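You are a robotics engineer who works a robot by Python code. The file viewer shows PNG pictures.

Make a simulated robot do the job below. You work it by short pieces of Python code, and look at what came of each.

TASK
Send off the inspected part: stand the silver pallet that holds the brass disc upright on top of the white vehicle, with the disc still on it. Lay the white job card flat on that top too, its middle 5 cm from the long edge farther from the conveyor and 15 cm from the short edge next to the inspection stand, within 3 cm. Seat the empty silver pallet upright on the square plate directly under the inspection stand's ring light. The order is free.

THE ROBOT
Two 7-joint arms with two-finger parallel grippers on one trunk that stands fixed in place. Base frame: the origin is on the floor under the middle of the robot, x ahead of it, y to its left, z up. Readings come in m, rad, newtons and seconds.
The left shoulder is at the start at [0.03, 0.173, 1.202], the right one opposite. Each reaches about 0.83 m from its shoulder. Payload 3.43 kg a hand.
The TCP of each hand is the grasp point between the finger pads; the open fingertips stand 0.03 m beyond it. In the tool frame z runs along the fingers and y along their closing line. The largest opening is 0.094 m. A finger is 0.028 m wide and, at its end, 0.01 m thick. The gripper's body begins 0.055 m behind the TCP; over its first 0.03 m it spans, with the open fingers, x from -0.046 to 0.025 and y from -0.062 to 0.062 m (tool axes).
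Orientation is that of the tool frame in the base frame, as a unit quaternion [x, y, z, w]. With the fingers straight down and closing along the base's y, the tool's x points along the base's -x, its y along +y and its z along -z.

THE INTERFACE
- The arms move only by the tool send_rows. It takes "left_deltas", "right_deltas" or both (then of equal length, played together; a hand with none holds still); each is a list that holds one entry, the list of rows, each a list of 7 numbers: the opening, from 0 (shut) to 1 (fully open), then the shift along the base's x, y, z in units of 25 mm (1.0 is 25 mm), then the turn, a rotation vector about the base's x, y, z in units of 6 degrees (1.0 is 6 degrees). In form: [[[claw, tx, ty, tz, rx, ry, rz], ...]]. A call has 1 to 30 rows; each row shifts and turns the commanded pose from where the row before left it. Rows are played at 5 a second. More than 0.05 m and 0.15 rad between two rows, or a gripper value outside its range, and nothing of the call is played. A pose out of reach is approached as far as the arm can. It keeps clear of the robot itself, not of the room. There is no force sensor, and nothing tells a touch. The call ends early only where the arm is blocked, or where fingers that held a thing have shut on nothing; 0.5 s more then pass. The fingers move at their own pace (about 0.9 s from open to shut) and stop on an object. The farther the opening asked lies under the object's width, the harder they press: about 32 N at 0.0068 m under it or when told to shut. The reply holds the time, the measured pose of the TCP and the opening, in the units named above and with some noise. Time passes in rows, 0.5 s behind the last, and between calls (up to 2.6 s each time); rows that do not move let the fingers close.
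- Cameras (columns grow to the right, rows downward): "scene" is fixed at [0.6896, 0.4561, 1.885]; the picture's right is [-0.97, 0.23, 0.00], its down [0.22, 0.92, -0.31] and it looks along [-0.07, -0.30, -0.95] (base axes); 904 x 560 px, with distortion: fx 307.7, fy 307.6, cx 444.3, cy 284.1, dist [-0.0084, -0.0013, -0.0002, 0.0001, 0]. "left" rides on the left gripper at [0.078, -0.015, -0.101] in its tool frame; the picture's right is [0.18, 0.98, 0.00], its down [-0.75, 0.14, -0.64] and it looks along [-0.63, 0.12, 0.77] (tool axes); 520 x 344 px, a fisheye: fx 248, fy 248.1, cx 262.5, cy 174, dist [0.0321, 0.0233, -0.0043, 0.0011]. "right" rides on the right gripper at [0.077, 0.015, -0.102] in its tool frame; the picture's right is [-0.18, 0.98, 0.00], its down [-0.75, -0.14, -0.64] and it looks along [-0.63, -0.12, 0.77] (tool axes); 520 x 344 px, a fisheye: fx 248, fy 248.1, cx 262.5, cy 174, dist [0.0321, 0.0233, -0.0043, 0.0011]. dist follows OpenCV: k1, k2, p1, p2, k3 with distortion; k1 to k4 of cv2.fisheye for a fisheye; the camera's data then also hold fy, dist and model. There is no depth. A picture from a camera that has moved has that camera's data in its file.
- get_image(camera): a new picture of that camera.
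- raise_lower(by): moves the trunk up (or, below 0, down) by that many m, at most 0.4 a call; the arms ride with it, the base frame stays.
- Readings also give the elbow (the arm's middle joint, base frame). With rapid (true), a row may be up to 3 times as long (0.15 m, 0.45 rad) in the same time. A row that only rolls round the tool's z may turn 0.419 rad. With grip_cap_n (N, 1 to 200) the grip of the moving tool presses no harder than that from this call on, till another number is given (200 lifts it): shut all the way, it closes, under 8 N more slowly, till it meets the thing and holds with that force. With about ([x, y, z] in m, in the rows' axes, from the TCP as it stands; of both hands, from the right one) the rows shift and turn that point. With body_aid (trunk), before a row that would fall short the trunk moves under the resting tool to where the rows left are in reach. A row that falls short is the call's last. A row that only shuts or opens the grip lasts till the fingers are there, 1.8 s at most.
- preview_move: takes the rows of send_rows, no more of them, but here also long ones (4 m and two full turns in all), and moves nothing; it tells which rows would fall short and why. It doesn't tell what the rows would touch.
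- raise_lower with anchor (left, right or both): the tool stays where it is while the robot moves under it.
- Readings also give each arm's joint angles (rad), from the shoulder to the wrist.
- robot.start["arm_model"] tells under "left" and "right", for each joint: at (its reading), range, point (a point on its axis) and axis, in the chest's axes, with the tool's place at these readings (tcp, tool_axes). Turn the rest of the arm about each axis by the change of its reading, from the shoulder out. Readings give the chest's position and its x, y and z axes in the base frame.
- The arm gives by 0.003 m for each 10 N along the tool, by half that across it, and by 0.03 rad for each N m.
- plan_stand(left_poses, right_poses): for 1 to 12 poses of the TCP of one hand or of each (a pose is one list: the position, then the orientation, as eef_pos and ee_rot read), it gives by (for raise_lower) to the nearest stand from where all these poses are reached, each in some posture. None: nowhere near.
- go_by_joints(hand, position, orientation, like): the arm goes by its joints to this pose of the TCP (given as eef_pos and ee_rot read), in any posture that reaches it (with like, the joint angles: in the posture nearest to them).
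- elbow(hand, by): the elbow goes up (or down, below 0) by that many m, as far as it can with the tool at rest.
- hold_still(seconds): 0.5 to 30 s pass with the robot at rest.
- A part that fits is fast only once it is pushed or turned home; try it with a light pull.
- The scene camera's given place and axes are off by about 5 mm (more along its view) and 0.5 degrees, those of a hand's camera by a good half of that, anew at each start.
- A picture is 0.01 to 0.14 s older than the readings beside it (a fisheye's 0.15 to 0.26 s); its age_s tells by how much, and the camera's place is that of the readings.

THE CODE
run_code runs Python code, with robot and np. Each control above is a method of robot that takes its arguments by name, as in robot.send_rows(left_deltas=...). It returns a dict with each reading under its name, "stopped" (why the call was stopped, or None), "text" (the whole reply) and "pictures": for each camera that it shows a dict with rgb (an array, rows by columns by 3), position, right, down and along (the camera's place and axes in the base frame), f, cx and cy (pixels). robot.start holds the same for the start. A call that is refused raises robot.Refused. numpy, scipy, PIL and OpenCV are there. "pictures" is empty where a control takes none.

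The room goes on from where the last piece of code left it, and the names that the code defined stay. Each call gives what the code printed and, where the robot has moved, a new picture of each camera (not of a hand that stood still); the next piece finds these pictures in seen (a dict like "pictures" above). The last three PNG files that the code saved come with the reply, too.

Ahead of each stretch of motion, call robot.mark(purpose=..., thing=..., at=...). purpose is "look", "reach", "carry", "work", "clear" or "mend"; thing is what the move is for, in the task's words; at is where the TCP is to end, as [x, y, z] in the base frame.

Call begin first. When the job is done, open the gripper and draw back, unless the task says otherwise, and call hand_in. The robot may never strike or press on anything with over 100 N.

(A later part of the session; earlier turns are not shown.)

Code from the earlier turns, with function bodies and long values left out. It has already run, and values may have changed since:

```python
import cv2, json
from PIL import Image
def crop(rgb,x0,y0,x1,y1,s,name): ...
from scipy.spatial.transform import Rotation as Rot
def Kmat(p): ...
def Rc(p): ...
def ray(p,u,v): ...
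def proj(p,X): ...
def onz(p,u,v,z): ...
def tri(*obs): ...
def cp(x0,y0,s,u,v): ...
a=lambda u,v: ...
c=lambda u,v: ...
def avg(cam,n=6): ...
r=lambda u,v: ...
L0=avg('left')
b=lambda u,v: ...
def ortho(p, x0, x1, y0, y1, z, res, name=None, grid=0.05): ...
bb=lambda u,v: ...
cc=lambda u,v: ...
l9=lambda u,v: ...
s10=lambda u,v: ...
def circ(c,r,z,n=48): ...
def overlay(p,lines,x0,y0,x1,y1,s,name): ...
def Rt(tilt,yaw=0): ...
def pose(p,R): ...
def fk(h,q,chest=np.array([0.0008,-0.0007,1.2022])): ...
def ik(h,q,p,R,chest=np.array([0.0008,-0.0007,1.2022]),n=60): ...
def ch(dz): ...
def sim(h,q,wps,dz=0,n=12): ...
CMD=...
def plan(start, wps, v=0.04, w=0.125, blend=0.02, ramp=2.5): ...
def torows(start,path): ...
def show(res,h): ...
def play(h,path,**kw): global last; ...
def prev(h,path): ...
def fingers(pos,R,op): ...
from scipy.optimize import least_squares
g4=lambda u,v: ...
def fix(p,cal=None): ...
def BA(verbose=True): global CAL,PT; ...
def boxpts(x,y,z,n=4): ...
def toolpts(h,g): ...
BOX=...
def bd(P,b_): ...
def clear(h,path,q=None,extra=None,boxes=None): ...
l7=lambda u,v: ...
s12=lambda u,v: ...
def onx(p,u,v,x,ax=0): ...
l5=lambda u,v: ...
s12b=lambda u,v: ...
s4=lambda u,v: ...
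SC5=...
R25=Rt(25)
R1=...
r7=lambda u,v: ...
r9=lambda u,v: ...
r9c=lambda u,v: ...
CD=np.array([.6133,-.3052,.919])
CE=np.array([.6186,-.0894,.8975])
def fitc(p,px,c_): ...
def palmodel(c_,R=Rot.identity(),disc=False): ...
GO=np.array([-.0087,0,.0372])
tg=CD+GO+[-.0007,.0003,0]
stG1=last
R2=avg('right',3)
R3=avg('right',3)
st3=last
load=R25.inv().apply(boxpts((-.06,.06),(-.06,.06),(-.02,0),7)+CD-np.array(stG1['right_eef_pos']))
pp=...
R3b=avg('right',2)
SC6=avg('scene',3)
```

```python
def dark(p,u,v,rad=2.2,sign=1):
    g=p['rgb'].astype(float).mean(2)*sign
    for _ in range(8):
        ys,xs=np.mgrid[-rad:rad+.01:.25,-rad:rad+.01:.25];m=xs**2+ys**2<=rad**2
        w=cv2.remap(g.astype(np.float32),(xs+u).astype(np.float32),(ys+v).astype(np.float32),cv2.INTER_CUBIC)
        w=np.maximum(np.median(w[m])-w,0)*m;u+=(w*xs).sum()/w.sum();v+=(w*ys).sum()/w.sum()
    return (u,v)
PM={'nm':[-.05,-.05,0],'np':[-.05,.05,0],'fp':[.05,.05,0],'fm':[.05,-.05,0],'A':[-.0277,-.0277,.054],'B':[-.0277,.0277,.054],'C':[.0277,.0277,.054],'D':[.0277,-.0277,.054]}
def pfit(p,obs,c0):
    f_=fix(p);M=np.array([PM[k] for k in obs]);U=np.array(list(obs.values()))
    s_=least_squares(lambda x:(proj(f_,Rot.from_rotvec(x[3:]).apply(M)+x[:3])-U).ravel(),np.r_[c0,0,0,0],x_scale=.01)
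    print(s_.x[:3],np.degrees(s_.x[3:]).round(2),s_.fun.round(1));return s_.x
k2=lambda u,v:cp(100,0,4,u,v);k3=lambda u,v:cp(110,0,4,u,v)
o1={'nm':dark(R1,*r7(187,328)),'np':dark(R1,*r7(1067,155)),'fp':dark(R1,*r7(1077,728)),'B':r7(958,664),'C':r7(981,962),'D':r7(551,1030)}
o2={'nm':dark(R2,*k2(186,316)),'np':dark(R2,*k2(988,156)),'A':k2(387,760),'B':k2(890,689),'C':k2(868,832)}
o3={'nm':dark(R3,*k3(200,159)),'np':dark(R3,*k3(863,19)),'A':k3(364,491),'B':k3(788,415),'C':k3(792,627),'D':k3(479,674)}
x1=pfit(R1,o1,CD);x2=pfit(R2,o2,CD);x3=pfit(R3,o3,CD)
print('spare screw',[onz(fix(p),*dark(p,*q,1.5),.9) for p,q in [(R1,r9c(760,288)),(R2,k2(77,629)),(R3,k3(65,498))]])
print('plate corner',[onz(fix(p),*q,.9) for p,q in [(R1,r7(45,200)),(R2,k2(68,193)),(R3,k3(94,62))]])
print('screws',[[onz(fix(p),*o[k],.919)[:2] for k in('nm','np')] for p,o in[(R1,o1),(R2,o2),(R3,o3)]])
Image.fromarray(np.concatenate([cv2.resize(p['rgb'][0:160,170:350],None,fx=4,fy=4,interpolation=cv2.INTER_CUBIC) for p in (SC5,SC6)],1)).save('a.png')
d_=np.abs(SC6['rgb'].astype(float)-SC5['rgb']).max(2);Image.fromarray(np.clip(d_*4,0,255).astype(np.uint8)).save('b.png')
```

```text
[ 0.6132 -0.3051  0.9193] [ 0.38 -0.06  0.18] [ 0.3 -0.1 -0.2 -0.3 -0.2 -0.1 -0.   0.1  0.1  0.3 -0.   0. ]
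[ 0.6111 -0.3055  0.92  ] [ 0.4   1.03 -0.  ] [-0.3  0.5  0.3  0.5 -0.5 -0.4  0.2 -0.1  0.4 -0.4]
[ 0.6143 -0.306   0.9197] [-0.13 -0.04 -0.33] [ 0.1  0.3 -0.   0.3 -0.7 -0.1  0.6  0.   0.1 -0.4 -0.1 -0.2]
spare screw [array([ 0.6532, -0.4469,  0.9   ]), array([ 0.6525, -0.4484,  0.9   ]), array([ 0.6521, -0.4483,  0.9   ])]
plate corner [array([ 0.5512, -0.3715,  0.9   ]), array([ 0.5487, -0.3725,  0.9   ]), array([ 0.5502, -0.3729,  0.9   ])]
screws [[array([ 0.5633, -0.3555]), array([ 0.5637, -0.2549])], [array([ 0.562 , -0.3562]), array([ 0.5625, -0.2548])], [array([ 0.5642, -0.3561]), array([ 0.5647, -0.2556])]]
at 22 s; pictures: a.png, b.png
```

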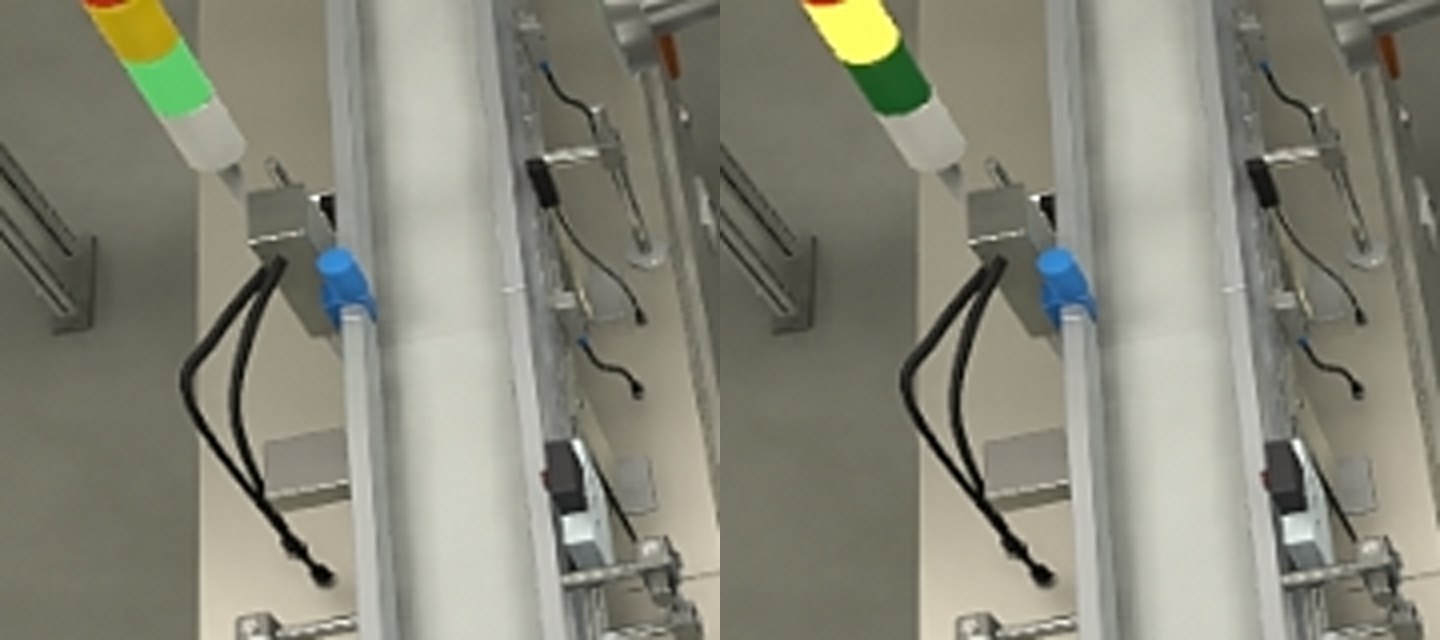

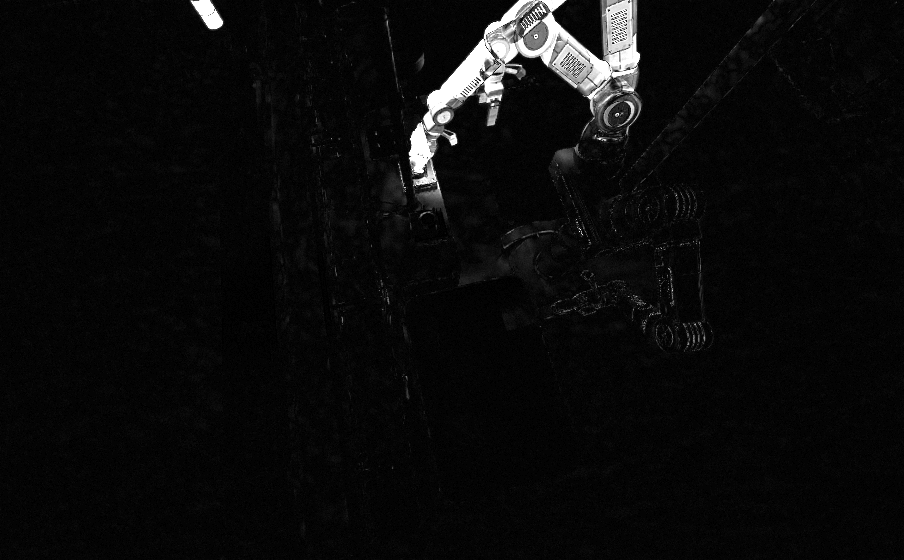

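```python
r_=robot.hold_still(seconds=1.0);print(r_['text'])
R4=avg('right',3);R4['cam']='right'
overlay(fix(R4),palmodel(CD,disc=True),110,0,430,260,4,'a.png')
```

```text
clock: 23.1
left_eef_pos: [0.2326, 0.3049, 0.8576]
left_ee_rot: [-0.499, 0.501, -0.501, 0.5]
left_opening: 0.0287
left_joint angles: [1.452, 1.436, -0.096, 2.108, -1.511, -1.7, 0.826]
left_elbow: [0.0662, 0.4774, 1.1002]
right_eef_pos: [0.6038, -0.3046, 0.9951]
right_ee_rot: [0.001, 0.976, 0.0, 0.217]
right_opening: 0.0633
right_joint angles: [0.229, 0.815, -0.052, 1.484, -0.461, 0.361, 0.065]
right_elbow: [0.2828, -0.2983, 1.3648]
trunk travel left (down, up): [-0.319, 0.091]
chest position: [0.0008, -0.0007, 1.2023]
chest axes: [[1.0, 0.0, 0.0], [0.0, 1.0, 0.0], [0.0, 0.0, 1.0]]
at 23 s; pictures: scene, a.png
```

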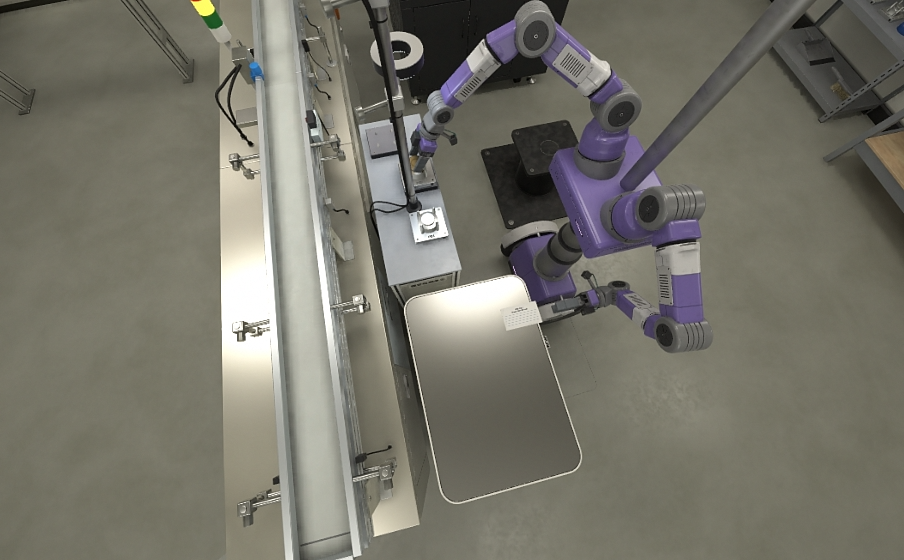

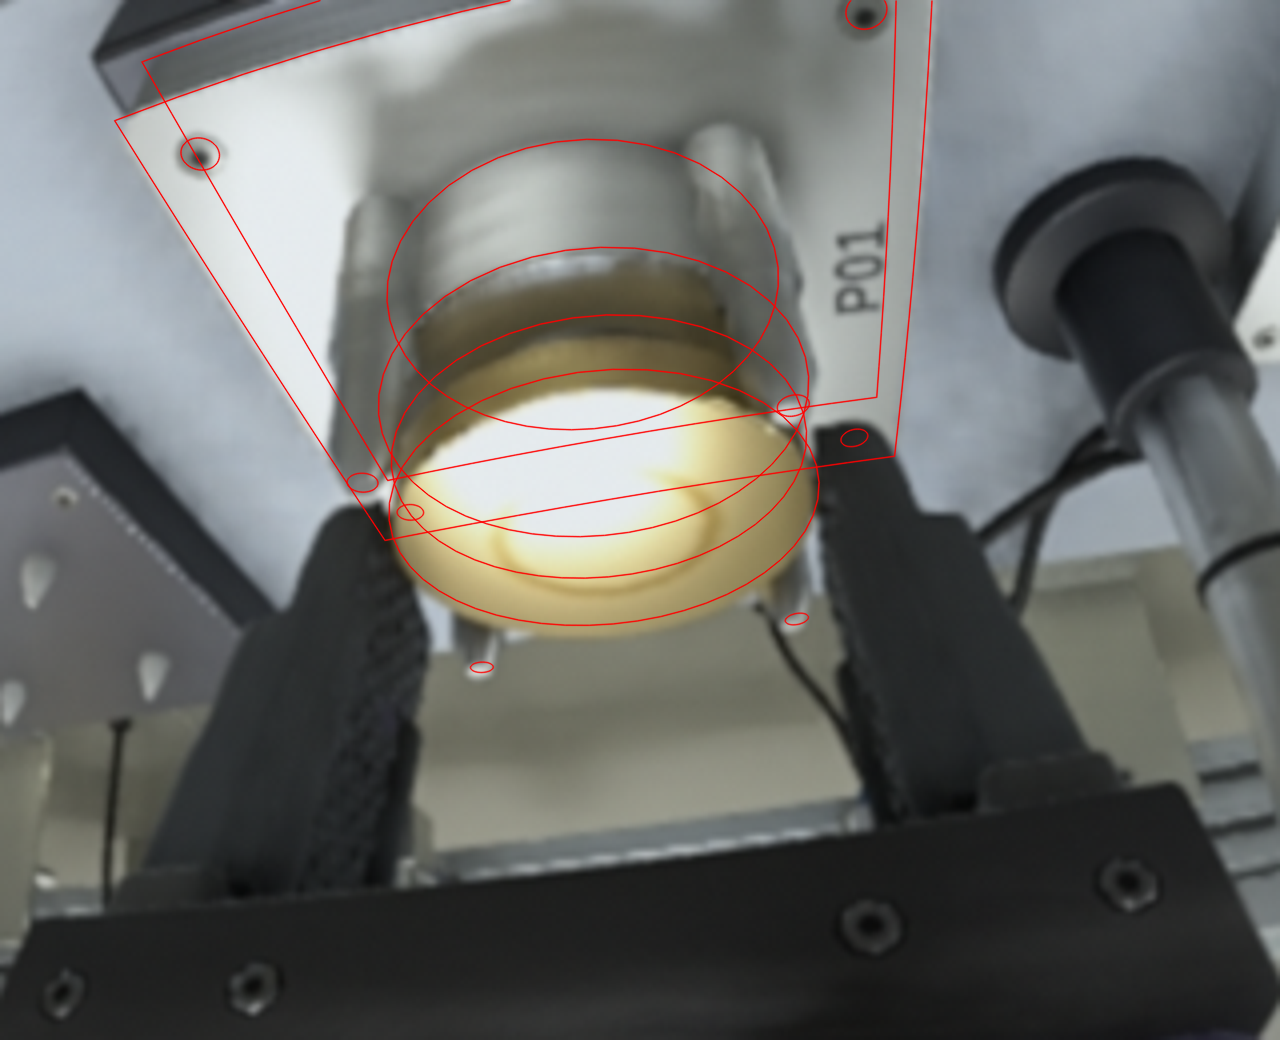

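```python
tg2=np.array([.608,-.3052,.9537])
robot.mark(purpose='mend',thing='silver pallet that holds the brass disc',at=list(tg2))
s0=(CMD['right'][0],R25,.93)
pp=[s0]+plan(s0,[(tg2,R25,.93)],v=.016,ramp=2)+[(tg2,R25,0.0)]
play('right',pp);stG2=last
R5=avg('right',3);R5['cam']='right'
crop(R5['rgb'],100,0,430,260,4,'a.png')
if .069<last['right_opening']<.074:
    play('right',plan(CMD['right'],[(tg2+[0,0,.011],R25,0)],v=.006,ramp=2));st6=last
    R6=avg('right',3);R6['cam']='right'
    crop(R6['rgb'],100,0,430,260,4,'b.png')
```

```text
right stopped None t 26.2 pos [0.6094, -0.306, 0.9526] cmd [ 0.608  -0.3052  0.9537] roterr deg [ 0.14  0.18 -0.09] open 0.0715 q [0.25, 0.913, -0.063, 1.436, -0.466, 0.305, 0.059] elbow [0.2938, -0.2982, 1.3394] chest [0.0007, -0.0005, 1.2023]
right stopped None t 27.5 pos [0.61, -0.3058, 0.9649] cmd [ 0.608  -0.3052  0.9647] roterr deg [ 0.25  0.18 -0.06] open 0.0715 q [0.244, 0.887, -0.058, 1.443, -0.461, 0.328, 0.058] elbow [0.293, -0.2982, 1.3443] chest [0.0013, -0.0003, 1.2018]
at 27 s; pictures: scene, right, a.png, b.png
```

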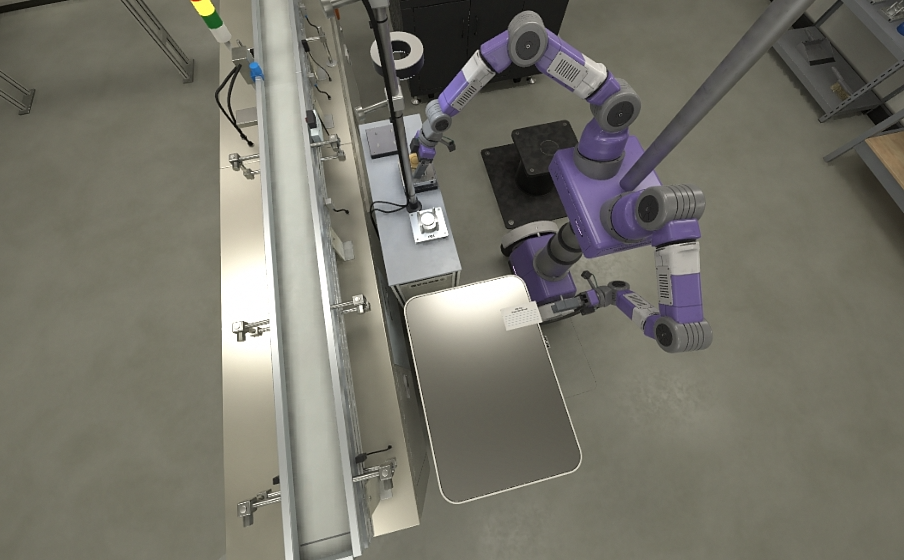

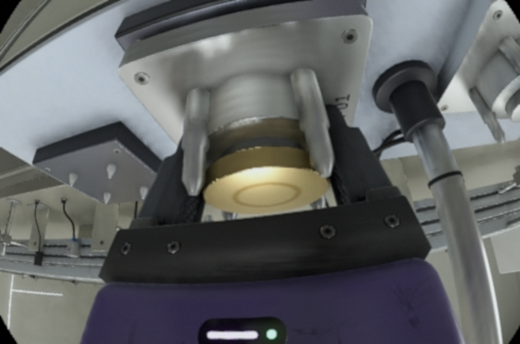

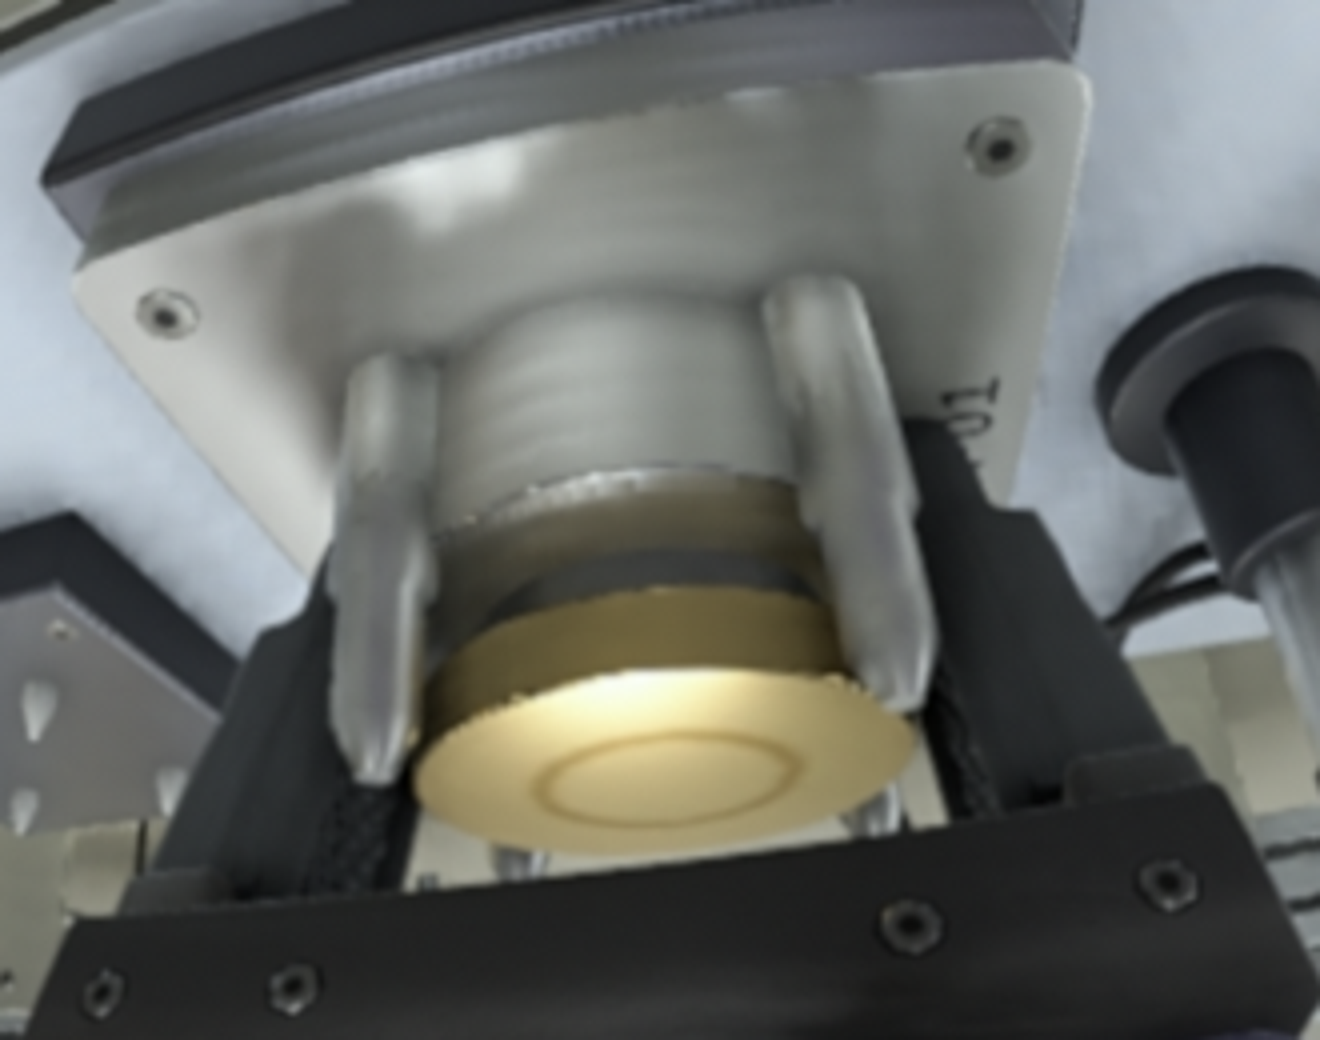

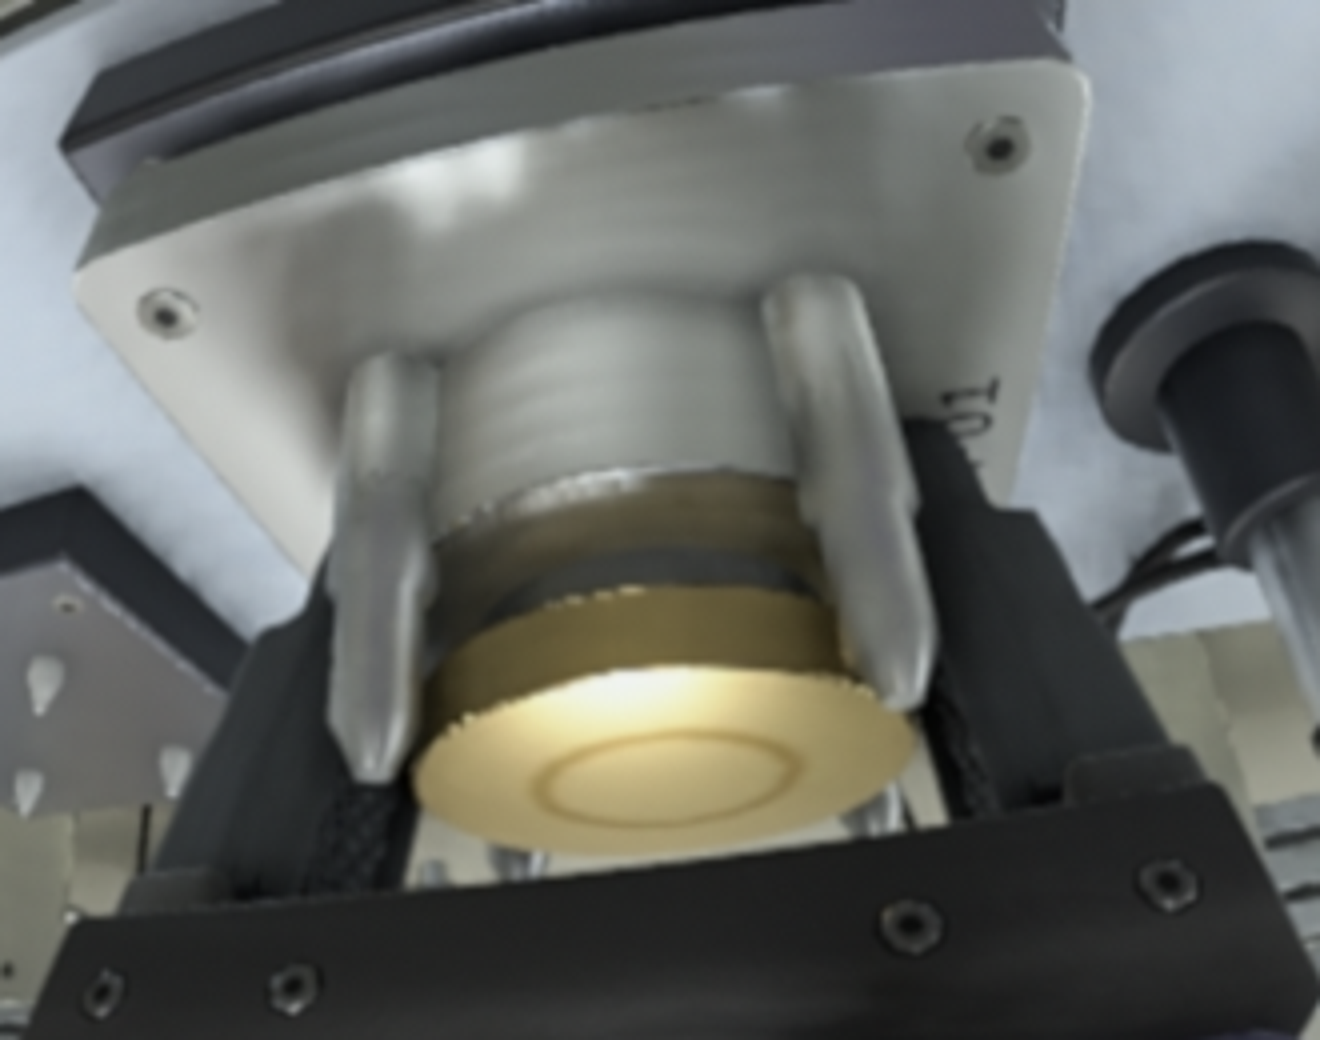

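```python
robot.mark(purpose='carry',thing='silver pallet that holds the brass disc',at=[.53,.243,.907])
play('right',plan(CMD['right'],[(tg2+[0,0,.034],R25,0)],v=.01,ramp=2));st7=last
R7=avg('right',3);R7['cam']='right'
crop(R7['rgb'],100,0,430,260,4,'a.png')
for p in (R5,R6,R7): print(np.round([dark(p,*k2(166,316)),dark(p,*k2(1000,148))],2).ravel())
fr=fix(R1);q5=lambda u,v:cp(150,60,5,u,v)
def vline(obs):
    A=[];b_=[]
    for p,uv,s in obs:
        o,d=ray(fix(p),*uv);n=np.array([-d[1],d[0]]);n/=np.linalg.norm(n);A.append([n[0],n[1],s]);b_.append(n@o[:2])
    x=np.linalg.lstsq(np.array(A),np.array(b_),rcond=None)[0];return x,np.array(A)@x-b_
print('post',vline([(R3,k3(1165,490),-1),(R3,k3(1262,470),1),(L0,l9(110,850),-1),(L0,l9(215,880),1)]))
```

```text
right stopped None t 29.4 pos [0.6081, -0.3061, 0.9868] cmd [ 0.608  -0.3052  0.9877] roterr deg [ 0.25  0.18 -0.06] open 0.0715 q [0.234, 0.836, -0.051, 1.459, -0.454, 0.365, 0.054] elbow [0.2849, -0.2961, 1.3616] chest [0.0016, -0.0004, 1.2018]
[140.74  79.21 349.63  37.26]
[140.87  78.97 349.2   37.21]
[140.89  78.98 349.4   37.15]
post (array([ 0.6553, -0.1833,  0.0109]), array([-0.0006,  0.0006,  0.0006, -0.0006]))
at 29 s; pictures: scene, right, a.png
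```

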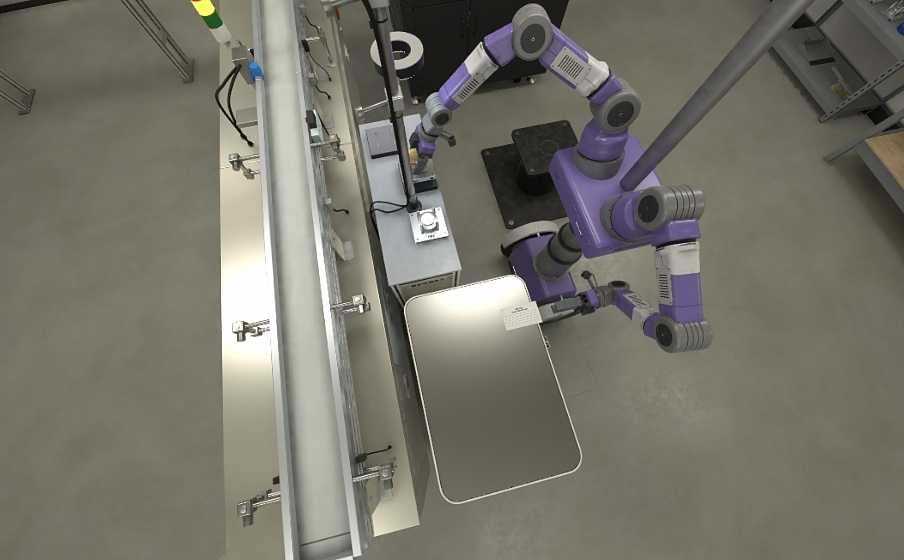

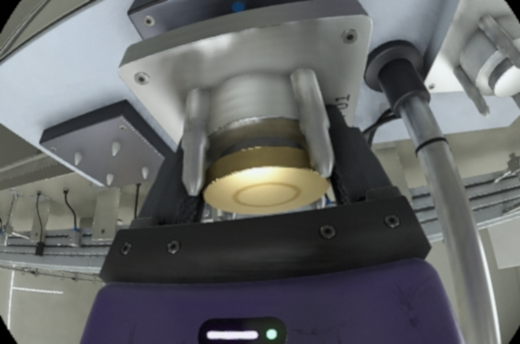

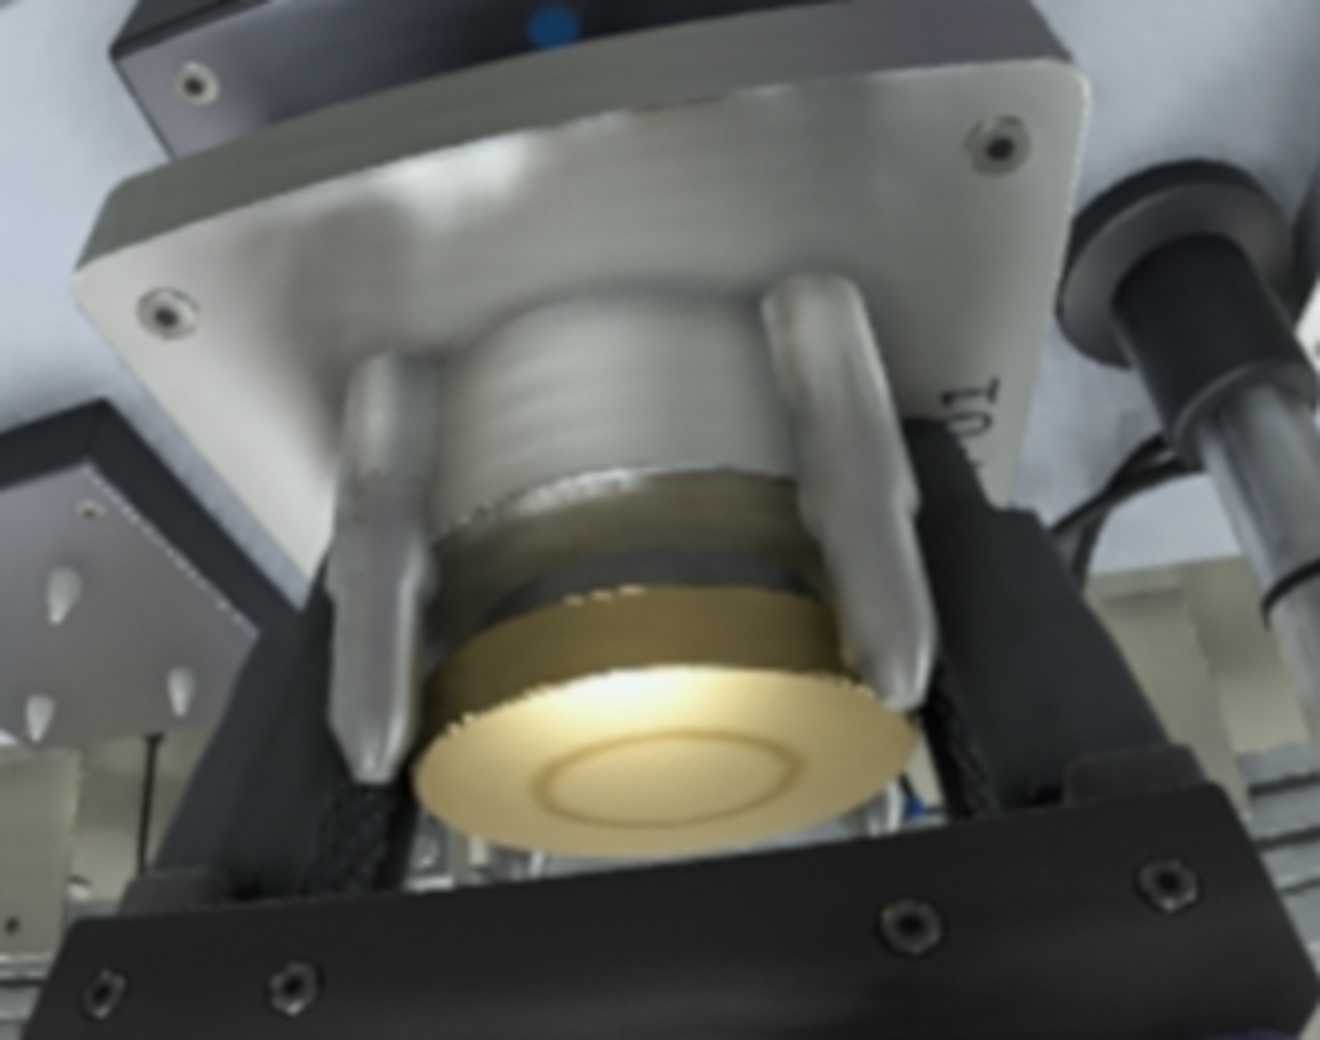

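```python
BOX['post']=([.642,-.197,.87],[.68,-.17,1.7])
load=R25.inv().apply(boxpts((-.06,.06),(-.06,.06),(-.02,0),7)+CD+[.001,0,0]-np.array(stG2['right_eef_pos']))
pp=plan(CMD['right'],[([.553,-.298,1.022],R25,0),([.549,-.2,1.028],R25,0),([.549,.01,1.025],R25,0),([.528,.225,.96],R25,0),([.527,.243,.92],R25,0)],v=.03,blend=.02,ramp=3)
t_=prev('right',pp+[([.527,.243,.905],R25,0),([.497,.235,1.0],R25,1),([.575,-.09,1.01],R25,1),([.613,-.09,.931],R25,1)]);print(len(pp),t_)
clear('right',pp,np.array(last['right_joint angles']),load)
if t_.startswith('every'):
    play('right',pp)
    R8=avg('right',3);R8['cam']='right';st8=last
    print(np.round([dark(R8,*k2(166,316)),dark(R8,*k2(1000,148))],2).ravel())
    L8=avg('left',3);L8['cam']='left'
    crop(L8['rgb'],180,0,340,120,7,'a.png')
```

```text
25 every row is in reach
{'veh': (0.0094, 'load', 24), 'stand': (0.0445, 'load', 19), 'post': (0.0256, 'load', 4), 'ring': (0.0588, 'wrist', 2), 'epal': (0.0664, 'load', 15), 'epins': (0.0203, 'load', 13)} [-0.89  1.59 -0.4   0.87 -0.25  0.67  1.02]
right stopped None t 34.8 pos [0.5272, 0.245, 0.92] cmd [0.527 0.243 0.92 ] roterr deg [ 0.16  0.18 -0.2 ] open 0.0715 q [-0.881, 1.592, -0.377, 0.855, -0.272, 0.688, 1.031] elbow [0.2456, 0.0664, 1.2458] chest [0.0007, 0.0005, 1.2021]
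[140.85  78.88 349.09  37.01]
at 35 s; pictures: scene, right, a.png
```

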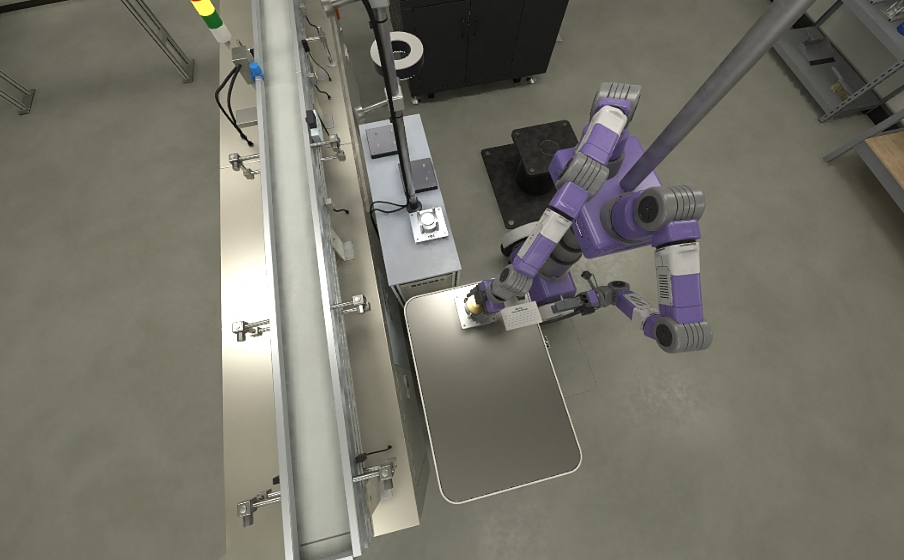

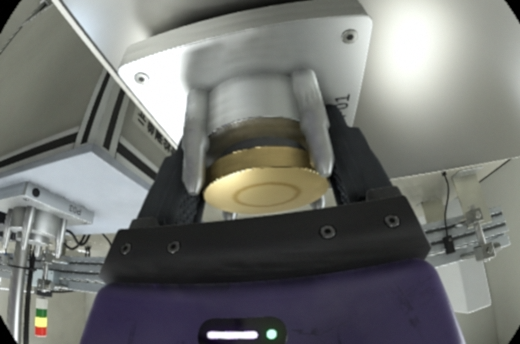

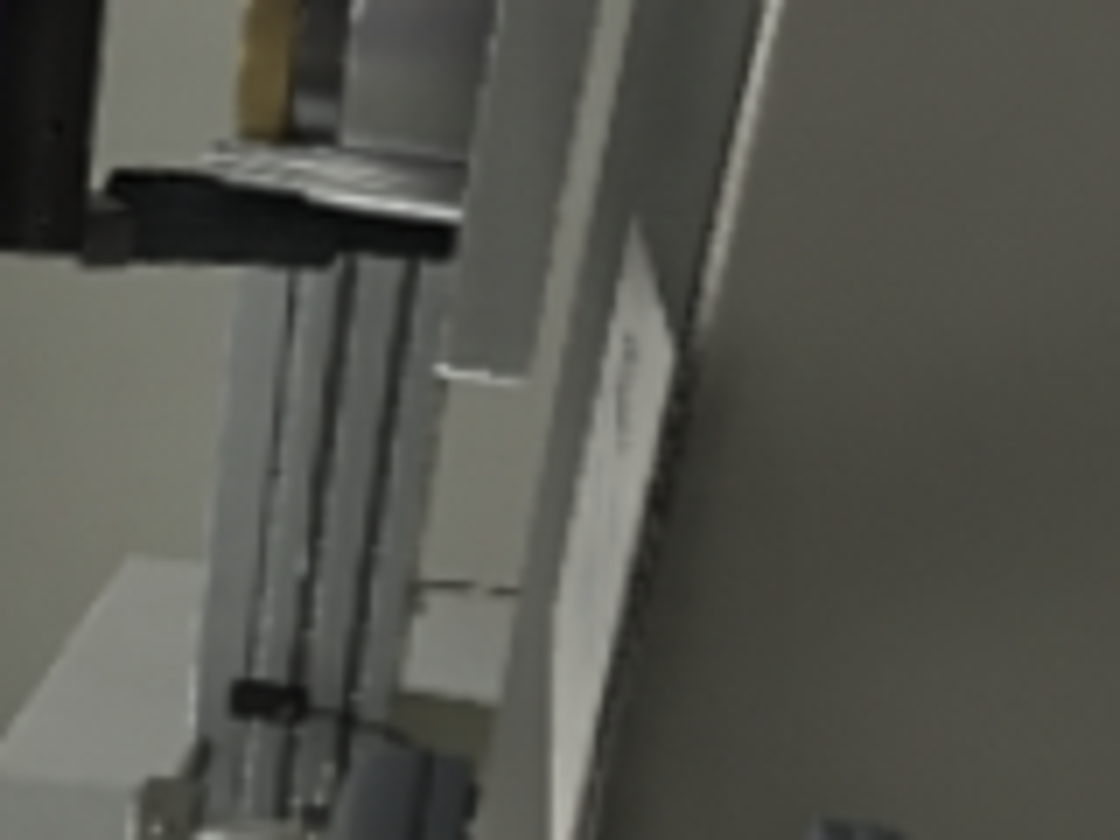

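```python
f8=fix(L8);m7=lambda u,v:cp(180,0,7,u,v)
print('bottom',[onx(f8,*m7(*q),.472) for q in [(598,5),(528,365)]],'top',[onx(f8,*m7(*q),.472) for q in [(499,5),(442,350)]])
print('veh far',[onx(f8,*m7(*q),.766) for q in [(634,5),(550,420)]],'near',[onx(f8,*m7(*q),.34) for q in [(760,5),(700,290)]],'card',onx(f8,*m7(636,215),.447),onx(f8,*m7(675,350),.319))
SC8=avg('scene',4);SC8['cam']='scene'
ortho(fix(SC8),.53,.70,-.39,-.22,.9,.0002,'a.png',0.01)
```

```text
bottom [array([0.472 , 0.2325, 0.8715]), array([0.472 , 0.303 , 0.8718])] top [array([0.472 , 0.2356, 0.8891]), array([0.472 , 0.3028, 0.8887])]
veh far [array([0.766 , 0.2321, 0.8555]), array([0.766 , 0.384 , 0.8565])] near [array([0.34  , 0.2279, 0.8558]), array([0.34  , 0.2622, 0.8554])] card [0.447  0.2673 0.8585] [0.319  0.2661 0.8587]
at 35 s; pictures: a.png
```

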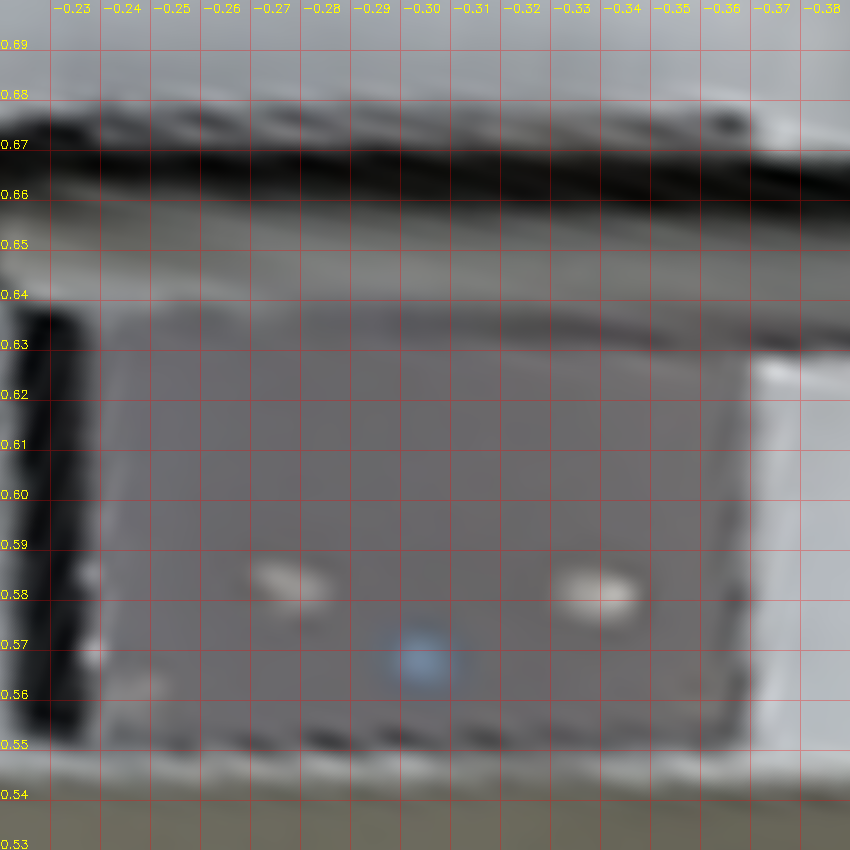

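```python
robot.mark(purpose='carry',thing='silver pallet that holds the brass disc',at=[.527,.243,.9035])
play('right',plan(CMD['right'],[([.527,.243,.9035],R25,0)],v=.006,ramp=2))
L9=avg('left',3);L9['cam']='left'
crop(L9['rgb'],180,0,340,120,7,'a.png')
tgE=np.array([.6186-.0062,-.0894,.9325])
preE=tgE-R25.apply([0,0,.075])
s0=(CMD['right'][0],R25,.96)
pa=plan(s0,[([.497,.238,.985],R25,1),([.53,.08,1.015],R25,1),(preE+[-.005,.015,.01],R25,1),(preE,R25,1)],v=.035,blend=.02,ramp=2.5)
print(len(pa),prev('right',pa))
BOX['dpal']=([.498,.212,.85],[.565,.278,.93])
clear('right',pa,np.array(last['right_joint angles']))
print(np.array([p[0] for p in pa]))
```

```text
right stopped None t 35.9 pos [0.5276, 0.2433, 0.907] cmd [0.527  0.243  0.9035] roterr deg [ 0.05  0.04 -0.22] open 0.0715 q [-0.874, 1.621, -0.382, 0.843, -0.274, 0.668, 1.04] elbow [0.2459, 0.065, 1.2353] chest [0.0002, 0.0001, 1.2022]
15 every row is in reach
{'veh': (0.0198, 'fing', 0), 'stand': (0.0805, 'fing', 0), 'post': (0.0419, 'fing', 14), 'ring': (0.1195, 'wrist', 14), 'epal': (0.0704, 'fing', 14), 'epins': (0.022, 'fing', 13), 'dpal': (0.007, 'fing', 2)} [-0.43  0.91 -0.38  1.66 -0.46  0.26  0.59]
[[ 0.5246  0.2426  0.9099]
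 [ 0.5176  0.2414  0.9291]
 [ 0.5063  0.2386  0.9604]
 [ 0.5011  0.2256  0.9833]
 [ 0.5057  0.1966  0.9928]
 [ 0.5125  0.1638  0.9991]
 [ 0.5194  0.1309  1.0053]
 [ 0.5264  0.098   1.0112]
 [ 0.5346  0.0652  1.014 ]
 [ 0.5441  0.0325  1.0136]
 [ 0.5538 -0.0003  1.0126]
 [ 0.5634 -0.033   1.0116]
 [ 0.5731 -0.0651  1.0086]
 [ 0.5788 -0.0834  1.0029]
 [ 0.5807 -0.0894  1.0005]]
at 36 s; pictures: scene, right, a.png
```

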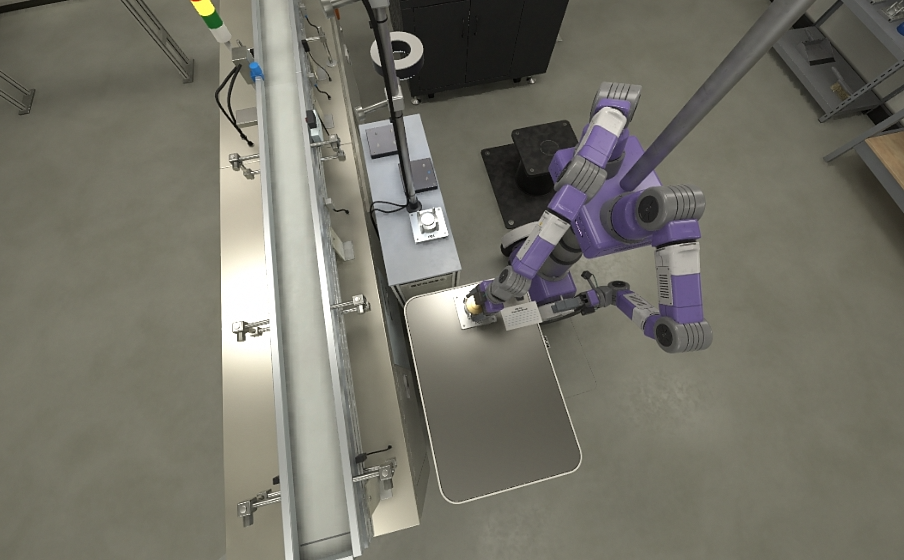

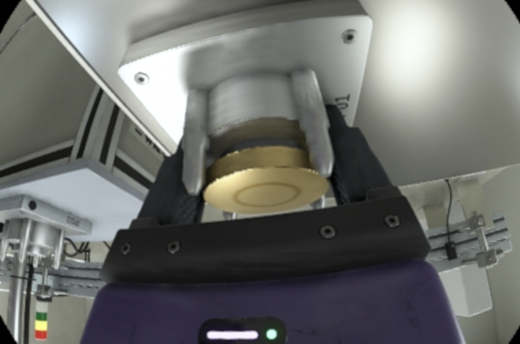

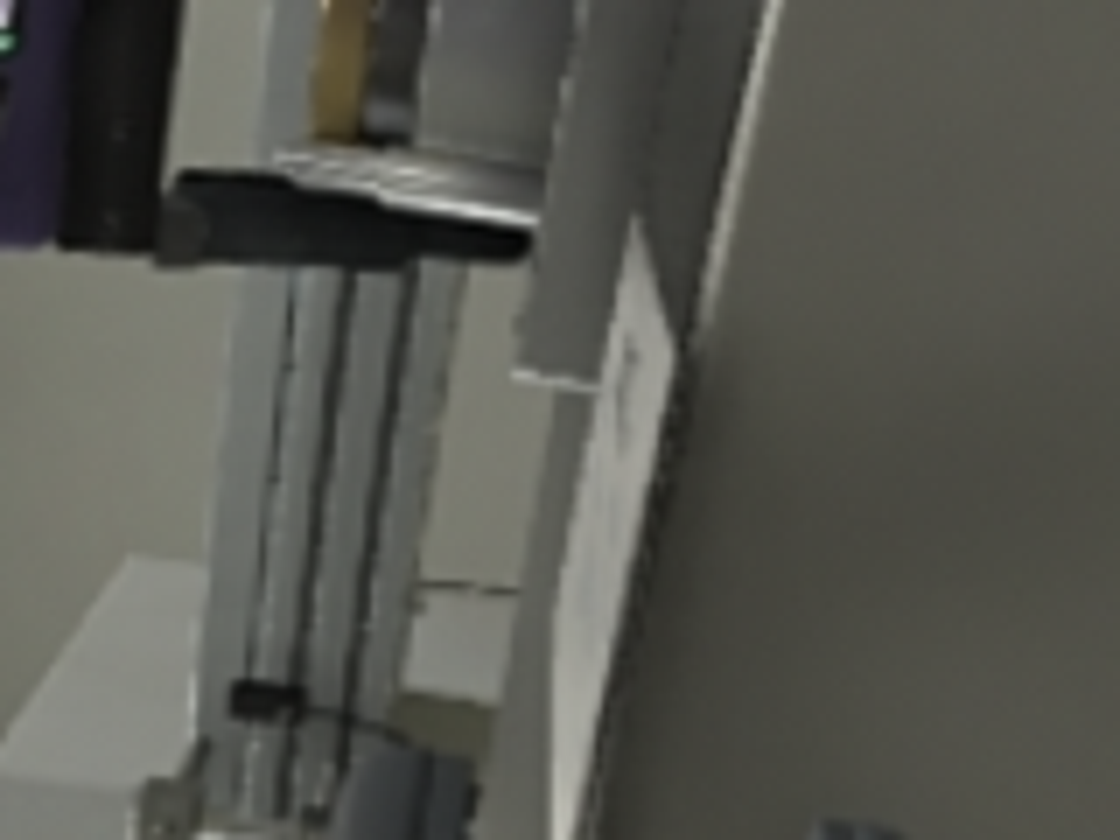

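```python
s0=(CMD['right'][0],R25,1.0)
pa=plan(s0,[([.497,.243,.99],R25,1),([.53,.08,1.018],R25,1),(preE+[-.005,.015,.012],R25,1),(preE,R25,1)],v=.035,blend=.017,ramp=2.5)
robot.mark(purpose='clear',thing='silver pallet that holds the brass disc',at=[.527,.243,.9035])
play('right',[s0])
if last['right_opening']>.088:
    robot.mark(purpose='reach',thing='empty silver pallet',at=list(tgE))
    play('right',pa)
    R10=avg('right',4);R10['cam']='right';st10=last
    overlay(fix(R10),palmodel(CE),150,0,350,165,6,'a.png')
    crop(R10['rgb'],0,20,150,170,7,'b.png')
```

```text
right stopped None t 36.9 pos [0.5262, 0.2444, 0.9078] cmd [0.527  0.243  0.9035] roterr deg [ 0.02 -0.07 -0.11] open 0.094 q [-0.874, 1.628, -0.384, 0.833, -0.276, 0.672, 1.04] elbow [0.2459, 0.0657, 1.2347] chest [-0.0012, 0.0001, 1.2028]
right stopped None t 41.2 pos [0.5811, -0.0881, 1.0017] cmd [ 0.5807 -0.0894  1.0005] roterr deg [ 0.05  0.04 -0.22] open 0.0942 q [-0.433, 0.916, -0.389, 1.651, -0.428, 0.267, 0.565] elbow [0.2832, -0.1342, 1.3961] chest [-0.001, 0.0001, 1.2028]
at 41 s; pictures: scene, right, a.png, b.png
```

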